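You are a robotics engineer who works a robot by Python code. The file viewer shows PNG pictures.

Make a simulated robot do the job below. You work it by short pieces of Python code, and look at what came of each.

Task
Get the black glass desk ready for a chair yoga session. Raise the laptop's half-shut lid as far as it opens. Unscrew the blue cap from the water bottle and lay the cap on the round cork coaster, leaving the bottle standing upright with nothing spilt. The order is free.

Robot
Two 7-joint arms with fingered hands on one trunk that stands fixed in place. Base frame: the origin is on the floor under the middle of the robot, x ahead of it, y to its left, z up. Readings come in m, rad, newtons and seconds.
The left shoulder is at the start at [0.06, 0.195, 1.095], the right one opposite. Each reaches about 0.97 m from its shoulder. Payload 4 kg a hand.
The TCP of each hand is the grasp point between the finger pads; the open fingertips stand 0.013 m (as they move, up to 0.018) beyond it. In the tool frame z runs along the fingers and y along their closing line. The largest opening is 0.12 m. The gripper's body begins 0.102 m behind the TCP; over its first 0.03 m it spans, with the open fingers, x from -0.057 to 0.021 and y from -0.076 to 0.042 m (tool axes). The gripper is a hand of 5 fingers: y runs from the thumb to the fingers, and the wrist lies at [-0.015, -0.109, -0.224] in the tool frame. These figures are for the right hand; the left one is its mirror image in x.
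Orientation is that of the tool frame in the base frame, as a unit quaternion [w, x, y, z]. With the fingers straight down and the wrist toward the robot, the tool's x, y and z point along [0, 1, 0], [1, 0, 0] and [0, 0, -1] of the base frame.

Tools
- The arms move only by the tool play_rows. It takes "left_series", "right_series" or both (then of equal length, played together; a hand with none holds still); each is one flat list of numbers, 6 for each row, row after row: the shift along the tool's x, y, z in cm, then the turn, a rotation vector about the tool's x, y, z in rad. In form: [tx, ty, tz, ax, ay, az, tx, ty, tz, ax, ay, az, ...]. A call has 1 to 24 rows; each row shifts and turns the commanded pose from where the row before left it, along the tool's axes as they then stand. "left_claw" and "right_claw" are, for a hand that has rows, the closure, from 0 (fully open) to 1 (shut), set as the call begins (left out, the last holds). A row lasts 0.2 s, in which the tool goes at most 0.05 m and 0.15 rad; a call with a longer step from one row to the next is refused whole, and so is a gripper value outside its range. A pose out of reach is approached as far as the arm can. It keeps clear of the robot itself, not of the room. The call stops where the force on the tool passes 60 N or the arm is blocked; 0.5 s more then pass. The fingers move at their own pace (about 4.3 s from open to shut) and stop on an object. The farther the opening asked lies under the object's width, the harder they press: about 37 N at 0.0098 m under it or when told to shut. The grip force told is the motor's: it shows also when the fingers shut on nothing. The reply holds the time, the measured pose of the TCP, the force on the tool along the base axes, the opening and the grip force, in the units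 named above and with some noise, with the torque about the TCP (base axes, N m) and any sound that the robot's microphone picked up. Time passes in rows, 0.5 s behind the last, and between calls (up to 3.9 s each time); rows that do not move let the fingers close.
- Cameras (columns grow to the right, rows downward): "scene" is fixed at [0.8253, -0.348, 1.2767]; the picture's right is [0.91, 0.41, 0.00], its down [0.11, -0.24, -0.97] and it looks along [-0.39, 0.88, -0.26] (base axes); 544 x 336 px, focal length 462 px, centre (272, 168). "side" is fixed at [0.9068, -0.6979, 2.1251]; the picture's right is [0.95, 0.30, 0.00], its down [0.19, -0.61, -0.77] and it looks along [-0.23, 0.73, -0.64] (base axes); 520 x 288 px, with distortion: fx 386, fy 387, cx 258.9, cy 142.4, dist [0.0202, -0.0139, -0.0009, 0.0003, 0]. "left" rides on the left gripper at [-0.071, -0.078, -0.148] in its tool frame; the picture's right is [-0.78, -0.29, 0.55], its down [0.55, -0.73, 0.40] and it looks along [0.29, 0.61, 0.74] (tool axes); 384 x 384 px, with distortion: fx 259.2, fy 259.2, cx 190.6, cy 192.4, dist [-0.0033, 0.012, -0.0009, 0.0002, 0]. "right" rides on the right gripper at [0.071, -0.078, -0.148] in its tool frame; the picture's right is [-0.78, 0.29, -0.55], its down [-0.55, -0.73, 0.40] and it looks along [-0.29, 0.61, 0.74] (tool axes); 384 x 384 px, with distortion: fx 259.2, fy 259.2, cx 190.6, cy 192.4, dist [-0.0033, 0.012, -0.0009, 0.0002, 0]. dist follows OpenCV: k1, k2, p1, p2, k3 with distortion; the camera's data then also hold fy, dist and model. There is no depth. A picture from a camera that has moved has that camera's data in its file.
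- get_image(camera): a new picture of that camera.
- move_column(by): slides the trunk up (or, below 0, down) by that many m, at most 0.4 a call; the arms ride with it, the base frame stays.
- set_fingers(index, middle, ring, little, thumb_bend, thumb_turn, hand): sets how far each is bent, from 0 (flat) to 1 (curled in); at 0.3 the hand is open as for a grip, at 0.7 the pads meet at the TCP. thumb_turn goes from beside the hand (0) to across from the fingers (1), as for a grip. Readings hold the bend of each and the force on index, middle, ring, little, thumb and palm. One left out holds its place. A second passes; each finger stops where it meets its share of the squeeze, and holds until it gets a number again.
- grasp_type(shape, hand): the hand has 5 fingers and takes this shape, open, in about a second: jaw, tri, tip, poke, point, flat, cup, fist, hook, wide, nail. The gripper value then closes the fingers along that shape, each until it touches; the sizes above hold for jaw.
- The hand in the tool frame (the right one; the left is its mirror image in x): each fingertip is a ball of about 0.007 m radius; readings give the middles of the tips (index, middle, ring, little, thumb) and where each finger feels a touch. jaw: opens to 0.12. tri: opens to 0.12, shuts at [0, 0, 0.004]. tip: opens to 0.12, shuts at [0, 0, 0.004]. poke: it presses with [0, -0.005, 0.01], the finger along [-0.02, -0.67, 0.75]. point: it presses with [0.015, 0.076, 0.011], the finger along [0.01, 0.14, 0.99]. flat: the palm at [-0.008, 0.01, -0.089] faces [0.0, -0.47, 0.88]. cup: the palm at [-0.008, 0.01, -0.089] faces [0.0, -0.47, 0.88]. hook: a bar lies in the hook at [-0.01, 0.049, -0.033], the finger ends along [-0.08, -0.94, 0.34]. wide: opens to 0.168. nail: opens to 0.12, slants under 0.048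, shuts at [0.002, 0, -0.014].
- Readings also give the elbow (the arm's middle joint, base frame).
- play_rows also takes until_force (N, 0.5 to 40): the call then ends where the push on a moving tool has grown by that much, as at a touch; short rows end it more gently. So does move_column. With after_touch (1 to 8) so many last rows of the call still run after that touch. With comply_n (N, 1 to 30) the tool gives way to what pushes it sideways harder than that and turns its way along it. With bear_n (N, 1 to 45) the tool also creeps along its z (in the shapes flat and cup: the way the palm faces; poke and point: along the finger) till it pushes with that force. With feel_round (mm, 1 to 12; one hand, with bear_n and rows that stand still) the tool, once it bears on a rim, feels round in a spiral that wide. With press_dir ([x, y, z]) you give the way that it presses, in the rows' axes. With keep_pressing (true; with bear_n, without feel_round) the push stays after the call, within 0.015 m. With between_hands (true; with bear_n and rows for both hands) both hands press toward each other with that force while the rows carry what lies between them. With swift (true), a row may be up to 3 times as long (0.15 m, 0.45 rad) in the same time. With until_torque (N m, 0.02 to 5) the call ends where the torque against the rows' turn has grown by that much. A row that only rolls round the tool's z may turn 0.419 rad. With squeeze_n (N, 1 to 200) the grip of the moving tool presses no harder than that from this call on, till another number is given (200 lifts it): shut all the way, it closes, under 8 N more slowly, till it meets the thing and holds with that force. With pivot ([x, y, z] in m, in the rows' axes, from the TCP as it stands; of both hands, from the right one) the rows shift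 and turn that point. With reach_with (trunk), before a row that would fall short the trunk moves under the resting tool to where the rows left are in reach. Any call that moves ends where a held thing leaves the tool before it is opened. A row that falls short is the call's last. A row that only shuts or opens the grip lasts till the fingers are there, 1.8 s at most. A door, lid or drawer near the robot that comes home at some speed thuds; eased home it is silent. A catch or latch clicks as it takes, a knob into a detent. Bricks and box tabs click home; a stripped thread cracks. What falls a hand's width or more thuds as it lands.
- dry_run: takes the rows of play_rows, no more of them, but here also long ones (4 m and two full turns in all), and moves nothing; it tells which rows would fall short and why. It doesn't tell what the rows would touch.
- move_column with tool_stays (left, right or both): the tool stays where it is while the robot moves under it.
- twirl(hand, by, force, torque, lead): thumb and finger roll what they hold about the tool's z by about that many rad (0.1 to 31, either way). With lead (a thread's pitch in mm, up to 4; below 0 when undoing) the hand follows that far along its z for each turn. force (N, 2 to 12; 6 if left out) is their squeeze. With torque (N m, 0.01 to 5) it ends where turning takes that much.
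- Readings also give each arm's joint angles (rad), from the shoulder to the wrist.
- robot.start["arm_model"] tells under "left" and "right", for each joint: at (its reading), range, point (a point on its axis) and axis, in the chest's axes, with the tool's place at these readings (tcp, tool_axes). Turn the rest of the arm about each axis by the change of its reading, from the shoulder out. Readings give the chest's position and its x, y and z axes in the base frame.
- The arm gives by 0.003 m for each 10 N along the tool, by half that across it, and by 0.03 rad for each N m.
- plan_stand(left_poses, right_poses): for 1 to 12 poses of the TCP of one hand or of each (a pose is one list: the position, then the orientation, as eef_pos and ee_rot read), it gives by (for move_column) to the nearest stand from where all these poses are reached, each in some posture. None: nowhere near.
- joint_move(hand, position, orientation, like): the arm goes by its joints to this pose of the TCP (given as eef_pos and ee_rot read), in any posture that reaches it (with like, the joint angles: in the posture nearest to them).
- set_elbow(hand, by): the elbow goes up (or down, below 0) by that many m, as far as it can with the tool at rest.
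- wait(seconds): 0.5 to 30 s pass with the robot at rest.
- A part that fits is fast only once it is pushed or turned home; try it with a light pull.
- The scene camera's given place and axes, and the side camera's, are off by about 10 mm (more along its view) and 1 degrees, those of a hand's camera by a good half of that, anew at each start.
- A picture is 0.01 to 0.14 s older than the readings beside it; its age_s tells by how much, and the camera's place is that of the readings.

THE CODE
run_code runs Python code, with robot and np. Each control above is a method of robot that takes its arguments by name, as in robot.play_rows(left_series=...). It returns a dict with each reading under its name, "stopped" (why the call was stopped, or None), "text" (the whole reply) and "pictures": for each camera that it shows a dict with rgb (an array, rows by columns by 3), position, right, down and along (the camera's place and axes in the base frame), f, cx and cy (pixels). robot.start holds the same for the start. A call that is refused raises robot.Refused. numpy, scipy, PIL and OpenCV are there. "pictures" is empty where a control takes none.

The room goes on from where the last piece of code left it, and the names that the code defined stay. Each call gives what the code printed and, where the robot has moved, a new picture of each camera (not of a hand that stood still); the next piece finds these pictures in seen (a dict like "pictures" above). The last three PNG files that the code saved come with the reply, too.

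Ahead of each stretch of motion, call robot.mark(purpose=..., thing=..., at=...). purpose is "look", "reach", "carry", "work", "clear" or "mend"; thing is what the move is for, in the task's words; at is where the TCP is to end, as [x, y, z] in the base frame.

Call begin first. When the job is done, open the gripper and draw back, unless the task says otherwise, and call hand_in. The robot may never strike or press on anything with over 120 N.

Request:
begin()

```text
The code runs in /workdir/runs/start0.
clock: 0.0
left_eef_pos: [0.3797, 0.4711, 1.1252]
left_ee_rot: [-0.001, 0.707, 0.707, -0.001]
left_wrist_force: [-0.5, 0.0, 0.7]
left_torque: [-0.01, 0.03, 0.02]
left_grip_width: 0.1198
left_finger_force: 0.0
left_shape: jaw
left_bend: [0.3, 0.3, 0.3, 0.3, 0.3, 0.97]
left_finger forces: [0.0, 0.0, 0.0, 0.1, 0.0, 0.0]
left_fingertips: [[-0.0061, 0.0674, 0.0052], [0.0111, 0.067, 0.0048], [0.0272, 0.0681, -0.0005], [0.0423, 0.0685, -0.0181], [0.0008, -0.067, 0.0022]]
left_joint angles: [0.48, -0.344, -0.007, 2.026, 0.056, 0.738, -0.632]
left_elbow: [-0.0119, 0.2789, 1.437]
right_eef_pos: [0.4867, 0.0569, 1.1967]
right_ee_rot: [0.0, 0.707, 0.707, -0.001]
right_wrist_force: [-0.1, 0.1, 0.5]
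right_torque: [0.03, 0.03, 0.05]
right_grip_width: 0.12
right_finger_force: 0.1
right_shape: jaw
right_bend: [0.3, 0.3, 0.3, 0.3, 0.3, 0.97]
right_finger forces: [0.0, 0.0, 0.0, 0.1, 0.0, 0.0]
right_fingertips: [[0.0061, 0.0674, 0.0058], [-0.0106, 0.0675, 0.005], [-0.0273, 0.0677, -0.0001], [-0.0429, 0.0693, -0.0179], [-0.0003, -0.0663, 0.0027]]
right_joint angles: [-0.855, 0.234, -0.178, 1.632, 2.436, -1.04, -2.278]
right_elbow: [0.1425, -0.2297, 1.4386]
trunk travel left (down, up): [-0.517, 0.073]
chest position: [-0.0005, 0.0009, 1.0956]
chest axes: [[1.0, 0.0, -0.0008], [0.0, 1.0, -0.0009], [0.0008, 0.0009, 1.0]]
at 0 s; pictures: scene, right, left, side
```

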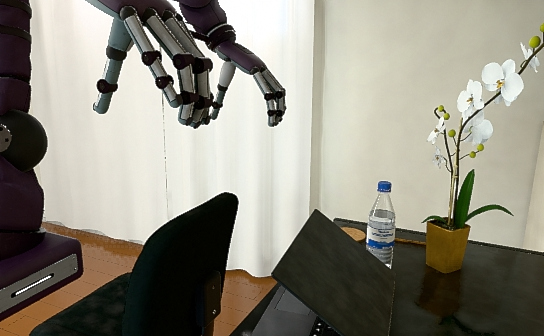

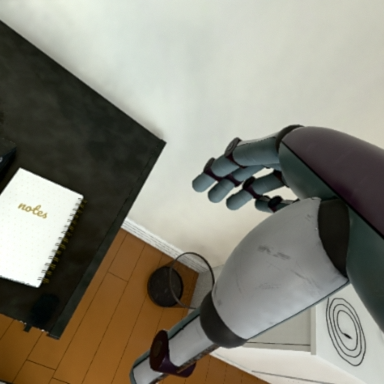

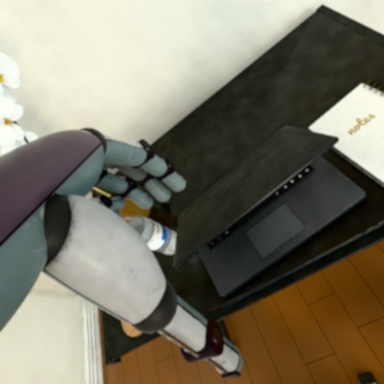

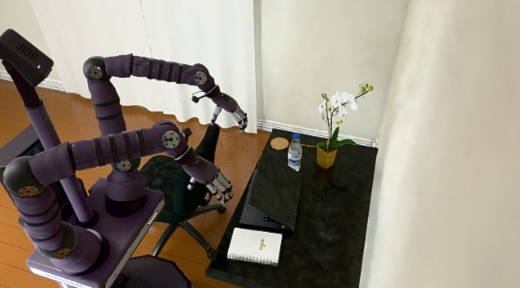

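```python
import numpy as np, cv2, json
from PIL import Image
S=robot.start
print(S.keys())
for k,p in S['pictures'].items():
    print(k,{a:(b if a!='rgb' else b.shape) for a,b in p.items()})
print(S['arm_model'])
def up(p,name,box=None,s=3):
    im=Image.fromarray(p['rgb'])
    if box: im=im.crop(box)
    im=im.resize((im.width*s,im.height*s),Image.BICUBIC); im.save(name)
up(S['pictures']['scene'],'scene.png',s=3)
up(S['pictures']['side'],'side.png',s=3)
up(S['pictures']['left'],'left.png',s=3)
```

```text
dict_keys(['stopped', 'text', 'clock', 'left_eef_pos', 'left_ee_rot', 'left_wrist_force', 'left_torque', 'left_grip_width', 'left_finger_force', 'left_shape', 'left_bend', 'left_finger forces', 'left_fingertips', 'left_joint angles', 'left_elbow', 'right_eef_pos', 'right_ee_rot', 'right_wrist_force', 'right_torque', 'right_grip_width', 'right_finger_force', 'right_shape', 'right_bend', 'right_finger forces', 'right_fingertips', 'right_joint angles', 'right_elbow', 'trunk travel left (down, up)', 'chest position', 'chest axes', 'pictures', 'arm_model'])
scene {'position': array([ 0.8253, -0.348 ,  1.2767]), 'right': array([0.9129, 0.4081, 0.    ]), 'down': array([ 0.1068, -0.239 , -0.9651]), 'along': array([-0.3939,  0.8811, -0.2618]), 'f': 461.6, 'cx': 272.0, 'cy': 168.0, 'age_s': 0.095, 'rgb': (336, 544, 3)}
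right {'position': array([0.4085, 0.1267, 1.3436]), 'right': array([ 0.2926, -0.7852,  0.5456]), 'down': array([-0.7356, -0.5495, -0.3964]), 'along': array([ 0.611 , -0.2853, -0.7384]), 'f': 259.2, 'cx': 190.6, 'cy': 192.4, 'fy': 259.2, 'dist': array([-0.0033,  0.012 , -0.0009,  0.0002,  0.    ]), 'model': 'radial', 'age_s': 0.084, 'rgb': (384, 384, 3)}
left {'position': array([0.3017, 0.4018, 1.2726]), 'right': array([-0.2916, -0.7856, -0.5457]), 'down': array([-0.7359,  0.5488, -0.3967]), 'along': array([ 0.6111,  0.2859, -0.7381]), 'f': 259.2, 'cx': 190.6, 'cy': 192.4, 'fy': 259.2, 'dist': array([-0.0033,  0.012 , -0.0009,  0.0002,  0.    ]), 'model': 'radial', 'age_s': 0.093, 'rgb': (384, 384, 3)}
side {'position': array([ 0.9068, -0.6979,  2.1251]), 'right': array([0.953, 0.303, 0.   ]), 'down': array([ 0.1947, -0.6123, -0.7663]), 'along': array([-0.2322,  0.7303, -0.6425]), 'f': 386.0, 'cx': 258.9, 'cy': 142.4, 'fy': 387.0, 'dist': array([ 0.0202, -0.0139, -0.0009,  0.0003,  0.    ]), 'model': 'radial', 'age_s': 0.08, 'rgb': (288, 520, 3)}
{'left': {'at': [0.47927, -0.34366, -0.00681, 2.02563, 0.05515, 0.7388, -0.63163], 'range': [[-2.25147, 2.25147], [-1.46608, 2.05949], [-2.56563, 2.56563], [0.03491, 2.56563], [-2.86234, 2.86234], [-2.00713, 2.00713], [-3.00197, 3.00197]], 'point': [[0.0592, 0.1368, -0.1557], [0.0591, 0.1937, 0.0005], [0.0274, 0.2123, 0.0996], [-0.0152, 0.2756, 0.3371], [0.088, 0.3354, 0.3419], [0.2689, 0.4834, 0.2558], [0.311, 0.4835, 0.1999]], 'axis': [[-0.0008, 0.3421, 0.9397], [-0.4609, 0.8338, -0.3039], [0.2997, -0.1761, -0.9377], [-0.4667, 0.8302, -0.305], [-0.8792, -0.3978, 0.2623], [-0.4713, 0.8074, -0.355], [-0.6024, -0.0007, 0.7982]], 'slides': [False, False, False, False, False, False, False], 'tcp': [0.3777, 0.4686, 0.0322], 'tool_axes':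 [[0.0, 1.0, 0.0009], [1.0, 0.0, 0.0008], [0.0008, 0.0009, -1.0]]}, 'right': {'at': [-0.85521, 0.23475, -0.17837, 1.63206, 2.43578, -1.04057, -2.27713], 'range': [[-2.25147, 2.25147], [-1.46608, 2.05949], [-2.56563, 2.56563], [0.03491, 2.56563], [-2.86234, 2.86234], [-2.00713, 2.00713], [-3.00197, 3.00197]], 'point': [[0.0592, -0.1385, -0.1559], [0.0591, -0.1956, 0.0002], [0.0751, -0.2135, 0.1031], [0.1412, -0.2309, 0.343], [0.2337, -0.1615, 0.3722], [0.3749, 0.0387, 0.3267], [0.4171, 0.0388, 0.2708]], 'axis': [[0.0008, 0.3437, -0.9391], [-0.7549, 0.6161, 0.2249], [0.1518, -0.1695, 0.9738], [-0.6297, 0.7428, 0.2274], [0.7511, 0.6569, -0.0656], [0.6078, -0.6493, 0.4572], [0.6022, 0.0015, -0.7984]], 'slides': [False, False, False, False, False, False, False], 'tcp': [0.4836, 0.0541, 0.1031], 'tool_axes': [[-0.0007, 1.0, 0.0014], [1.0, 0.0007, 0.0004], [0.0004, 0.0014, -1.0]]}}
at 0 s; pictures: scene.png, side.png, left.png
```

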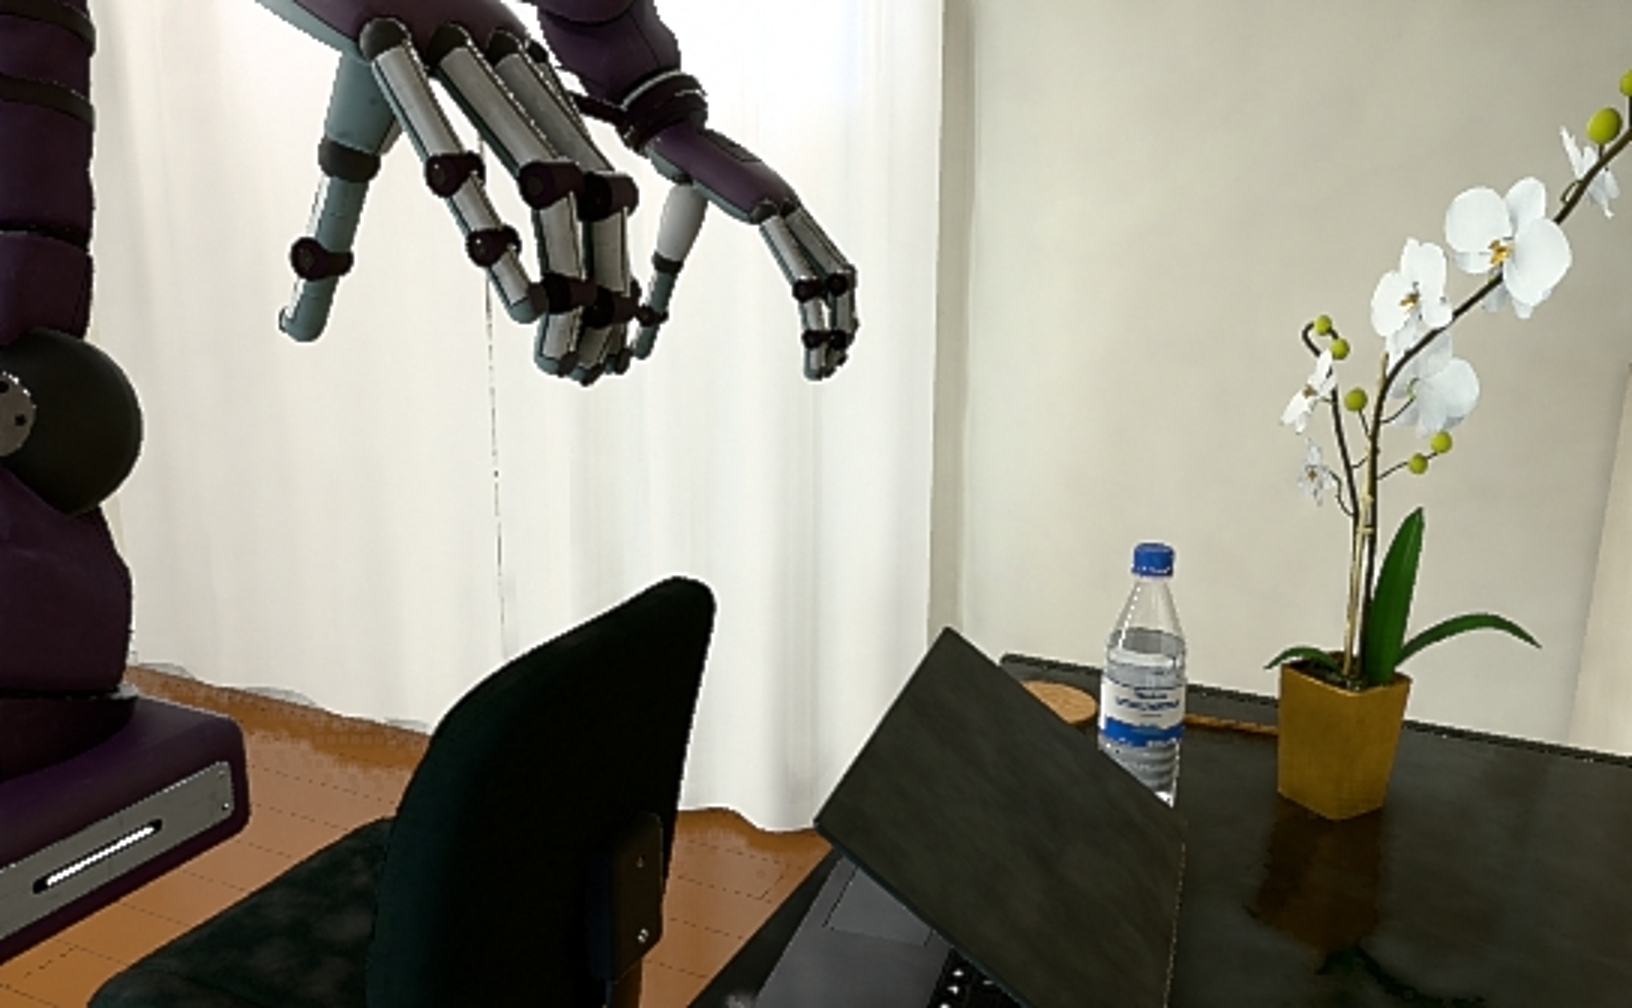

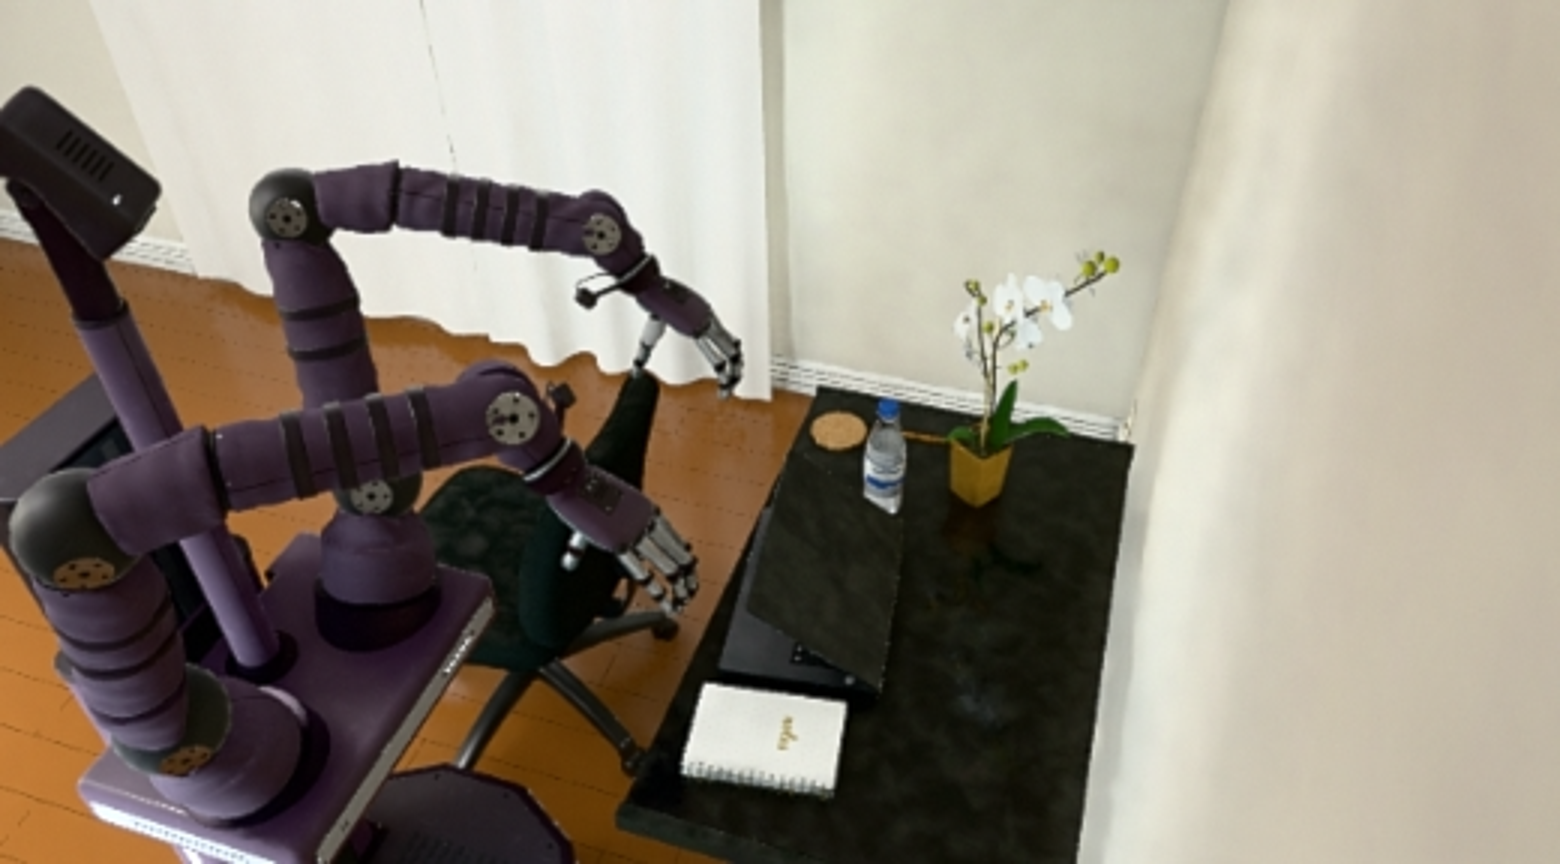

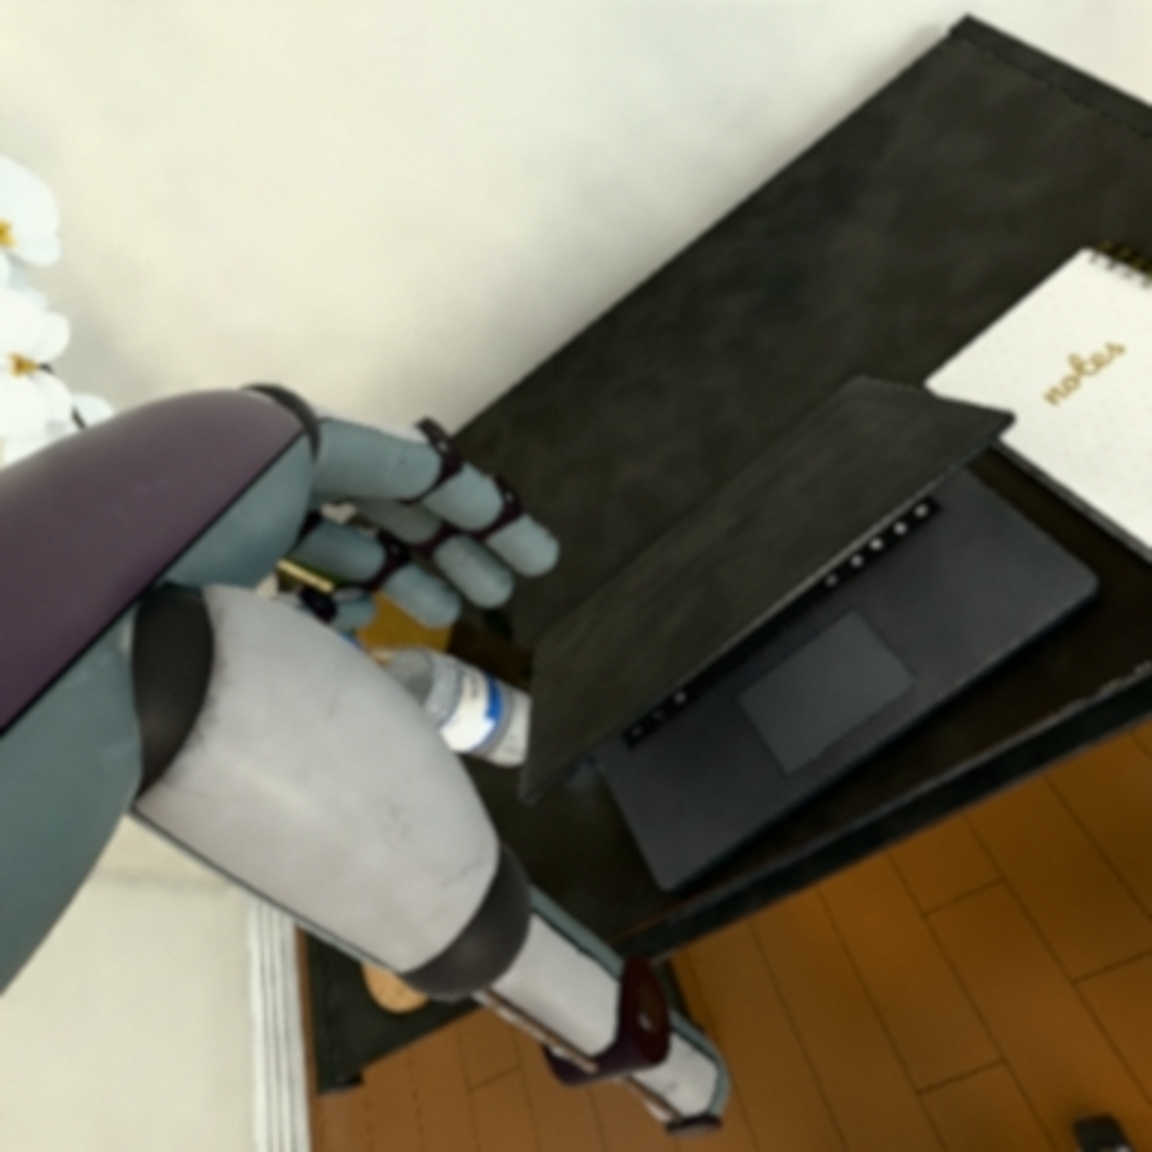

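```python
P=S['pictures']
def K(p): return np.array([[p['f'],0,p['cx']],[0,p.get('fy',p['f']),p['cy']],[0,0,1.]])
def Rm(p): return np.stack([p['right'],p['down'],p['along']],1)
def ray(p,u,v):
    d=np.array(p.get('dist',np.zeros(5)),float)
    n=cv2.undistortPoints(np.array([[[u,v]]],float),K(p),d)[0,0]
    r=Rm(p)@np.array([n[0],n[1],1.]); return np.array(p['position']),r/np.linalg.norm(r)
def proj(p,X):
    X=np.atleast_2d(np.array(X,float)); c=(X-p['position'])@Rm(p)
    d=np.array(p.get('dist',np.zeros(5)),float)
    return cv2.projectPoints(c,np.zeros(3),np.zeros(3),K(p),d)[0][:,0]
def tri(obs):
    A=np.zeros((3,3));b=np.zeros(3)
    for p,u,v in obs:
        o,r=ray(p,u,v);M=np.eye(3)-np.outer(r,r);A+=M;b+=M@o
    X=np.linalg.solve(A,b)
    return X,[np.round(proj(p,X)[0]-[u,v],1) for p,u,v in obs]
def onz(p,u,v,z):
    o,r=ray(p,u,v);return o+r*(z-o[2])/r[2]
def crop(p,name,box,s=6,gamma=1.0,pts=None,step=10):
    rgb=p['rgb'] if isinstance(p,dict) else p
    a=(255*(np.clip(rgb/255.,0,1))**gamma).astype(np.uint8)
    x0,y0,x1,y1=box
    im=cv2.resize(a[y0:y1,x0:x1],None,fx=s,fy=s,interpolation=cv2.INTER_CUBIC).copy()
    for x in range((x0//step+1)*step,x1,step):
        X=int((x-x0+.5)*s);cv2.line(im,(X,0),(X,8),(255,0,0),1);cv2.putText(im,str(x),(X-12,20),0,0.38,(255,0,0),1)
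    for y in range((y0//step+1)*step,y1,step):
        Y=int((y-y0+.5)*s);cv2.line(im,(0,Y),(8,Y),(255,0,0),1);cv2.putText(im,str(y),(10,Y+4),0,0.38,(255,0,0),1)
    for x in range((x0//step+1)*step,x1,step):
        for y in range((y0//step+1)*step,y1,step):
            cv2.circle(im,(int((x-x0+.5)*s),int((y-y0+.5)*s)),1,(255,0,0),-1)
    if pts is not None:
        for u,v in pts:
            if np.isfinite(u) and abs(u)<1e4 and abs(v)<1e4: cv2.circle(im,(int((u-x0+.5)*s),int((v-y0+.5)*s)),2,(0,255,0),-1)
    Image.fromarray(im).save(name)
def avg(cam,n=6):
    L=[robot.get_image(camera=cam)['pictures'][cam] for i in range(n)]
    p=dict(L[-1]);p['rgb']=np.mean([l['rgb'].astype(float) for l in L],0);return p
r=robot.get_image(camera='side');print(r.keys(), r['text'])
A={c:avg(c) for c in ['scene','side','left','right']}
print(robot.get_image(camera='side')['text'])
crop(A['scene'],'a.png',(240,160,480,336),s=6,gamma=.55)
crop(A['side'],'b.png',(195,115,385,288),s=6,gamma=.55)
crop(A['left'],'c.png',(90,90,384,384),s=4,gamma=.55)
```

```text
dict_keys(['stopped', 'text', 'taken', 'pictures']) taken
taken
at 0 s; pictures: a.png, b.png, c.png
```

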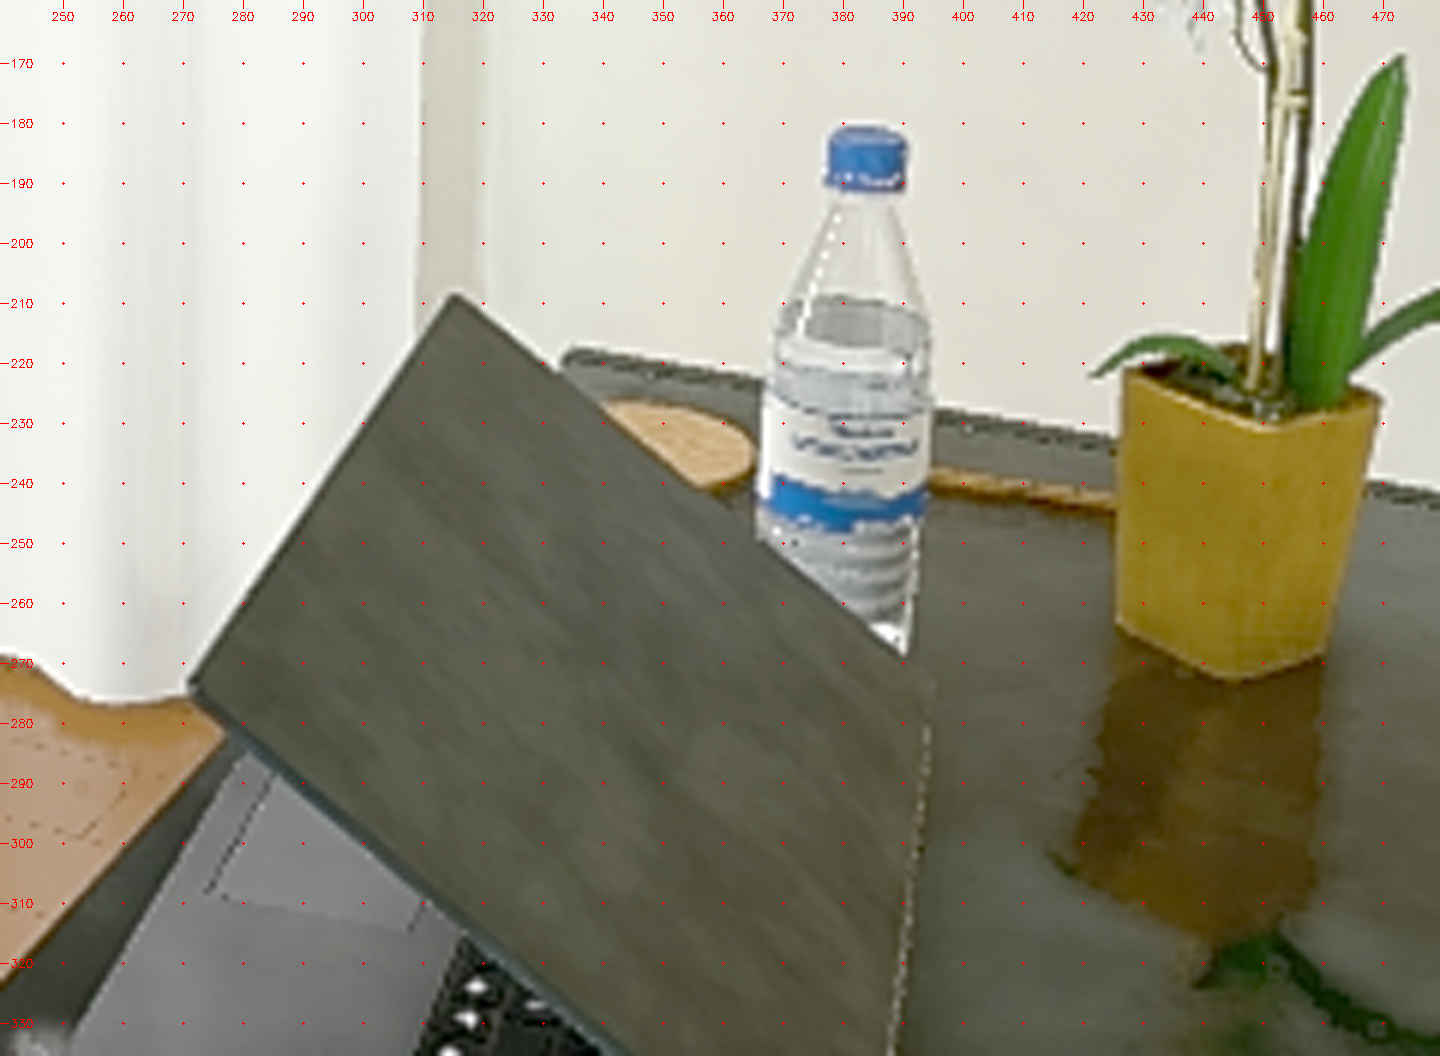

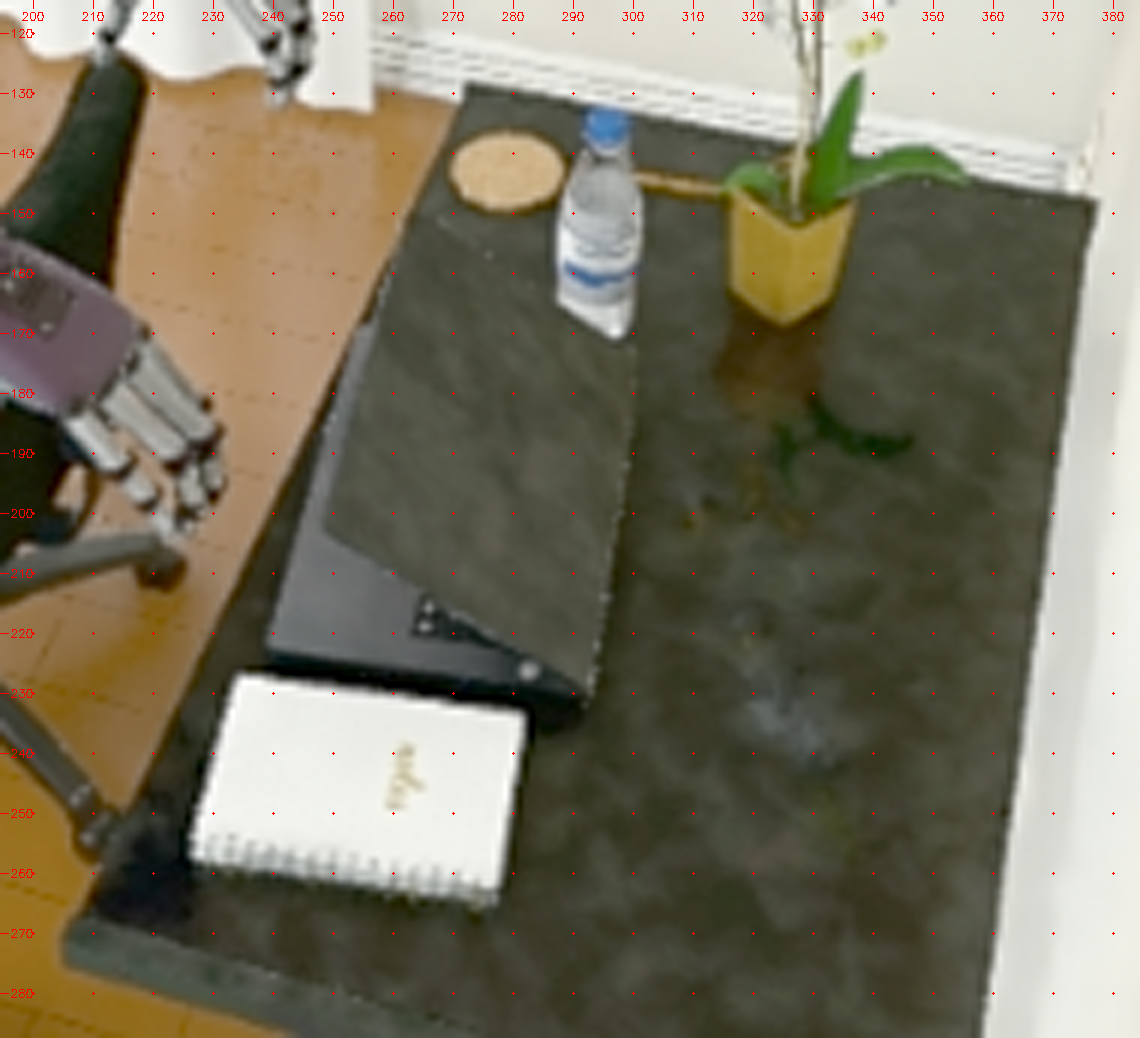

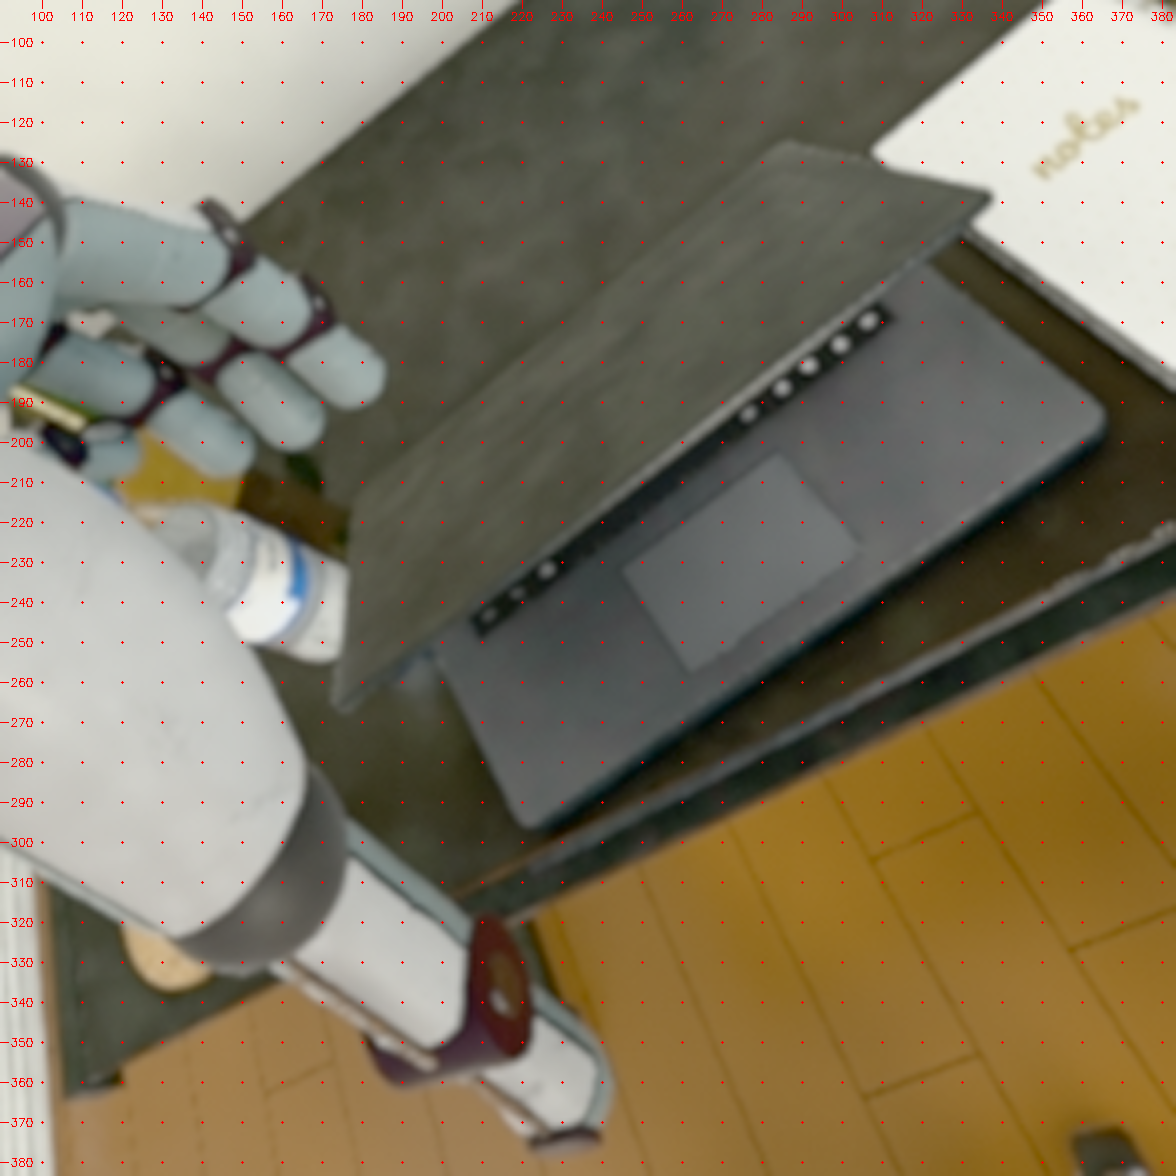

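```python
from scipy.spatial.transform import Rotation as Ro
def q2R(q): return Ro.from_quat([q[1],q[2],q[3],q[0]]).as_matrix()
def R2q(R):
    q=Ro.from_matrix(R).as_quat();return [float(q[3]),float(q[0]),float(q[1]),float(q[2])]
def tips(r,h): return np.array(r[h+'_eef_pos'])+np.array(r[h+'_fingertips'])@q2R(r[h+'_ee_rot']).T
T=np.vstack([tips(S,'left'),tips(S,'right')])
crop(A['right'],'a.png',(0,110,250,384),s=4,gamma=.55,pts=proj(A['right'],T[5:]))
crop(A['scene'],'b.png',(80,60,300,150),s=6,gamma=.7,pts=proj(A['scene'],T))
crop(A['side'],'c.png',(170,70,390,215),s=6,gamma=.7,pts=proj(A['side'],T))
print(proj(A['left'],T[:5]))
```

```text
[[180.37455303 178.60248988]
 [164.82694418 189.94669362]
 [146.75238829 196.75577215]
 [119.2812545  198.07617178]
 [234.60718877 361.84283946]]
at 0 s; pictures: a.png, b.png, c.png
```

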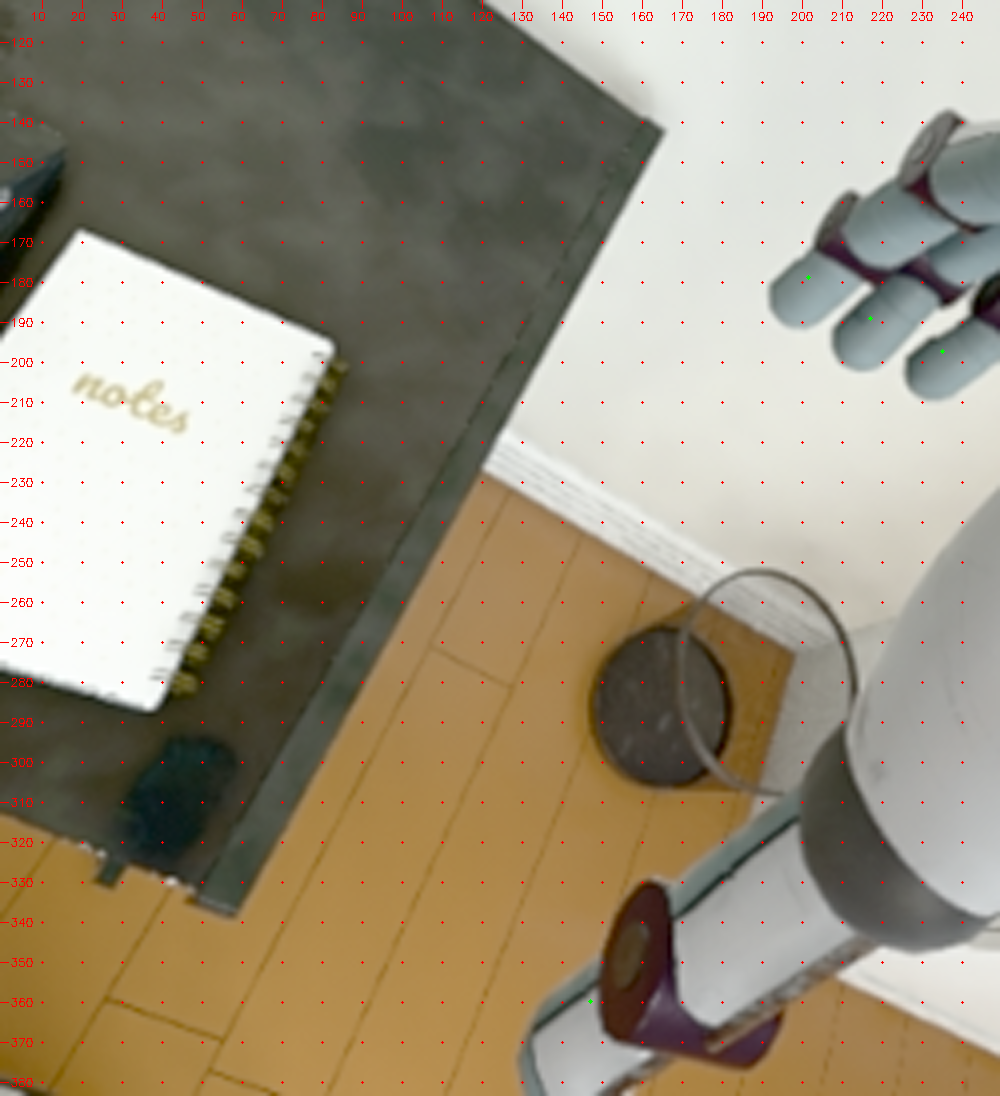

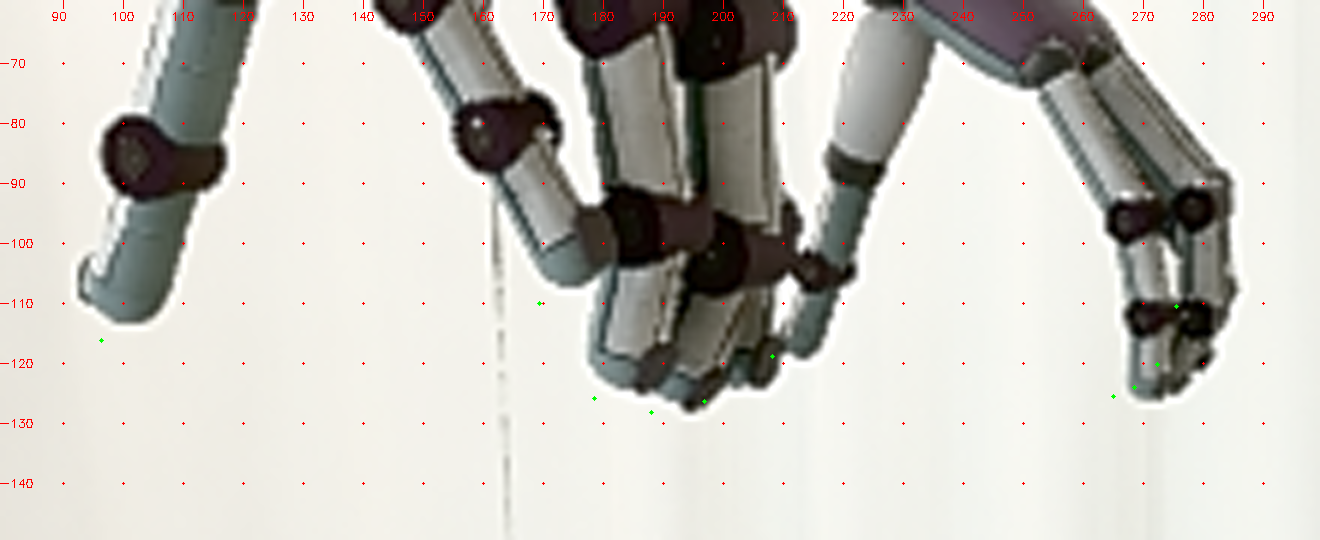

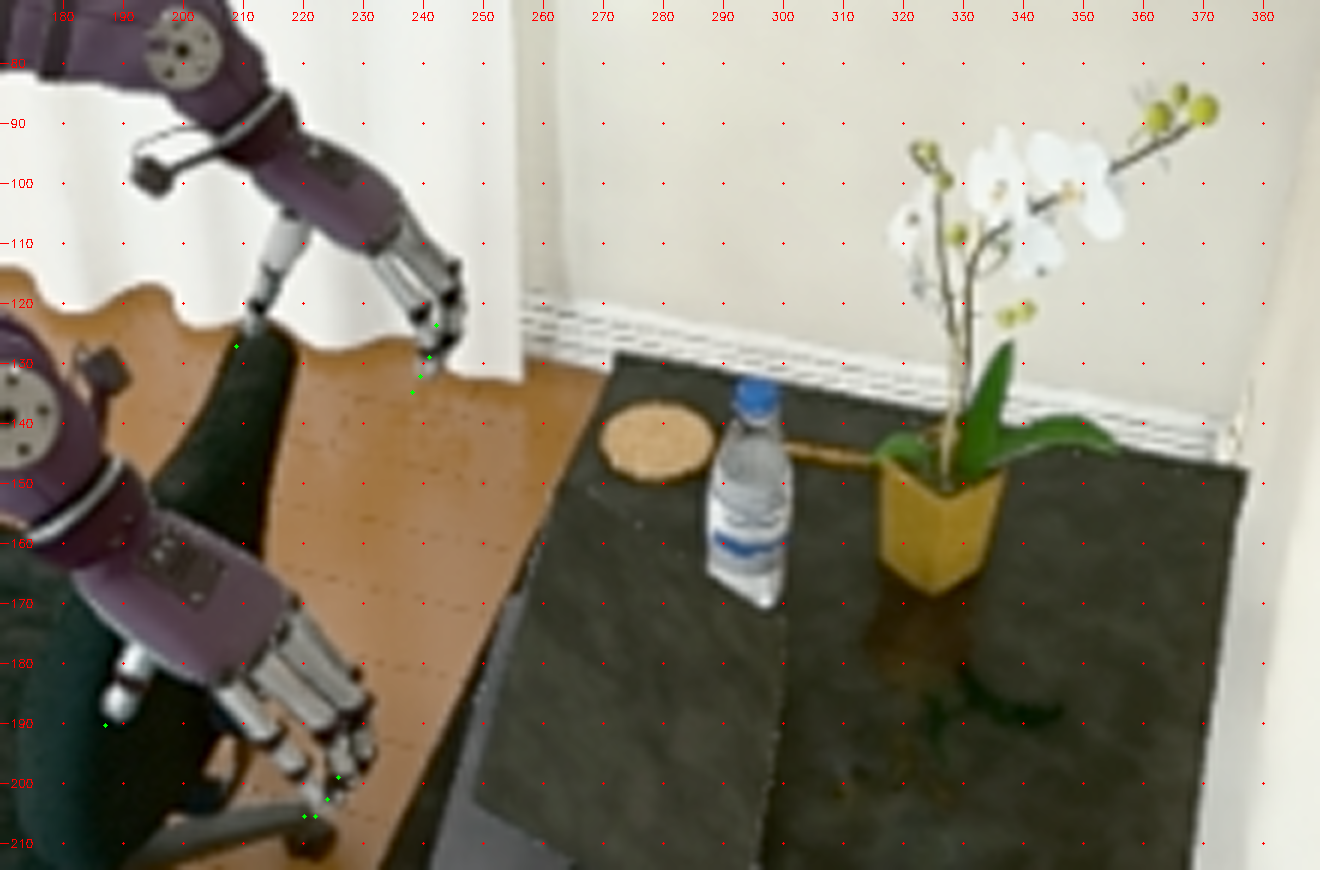

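```python
crop(A['scene'],'a.png',(400,10,544,230),s=5,gamma=.9)
crop(A['left'],'b.png',(270,0,384,150),s=6,gamma=.6)
crop(A['left'],'c.png',(0,40,200,260),s=5,gamma=1,pts=proj(A['left'],T[:5]))
```

```text
at 0 s; pictures: a.png, b.png, c.png
```

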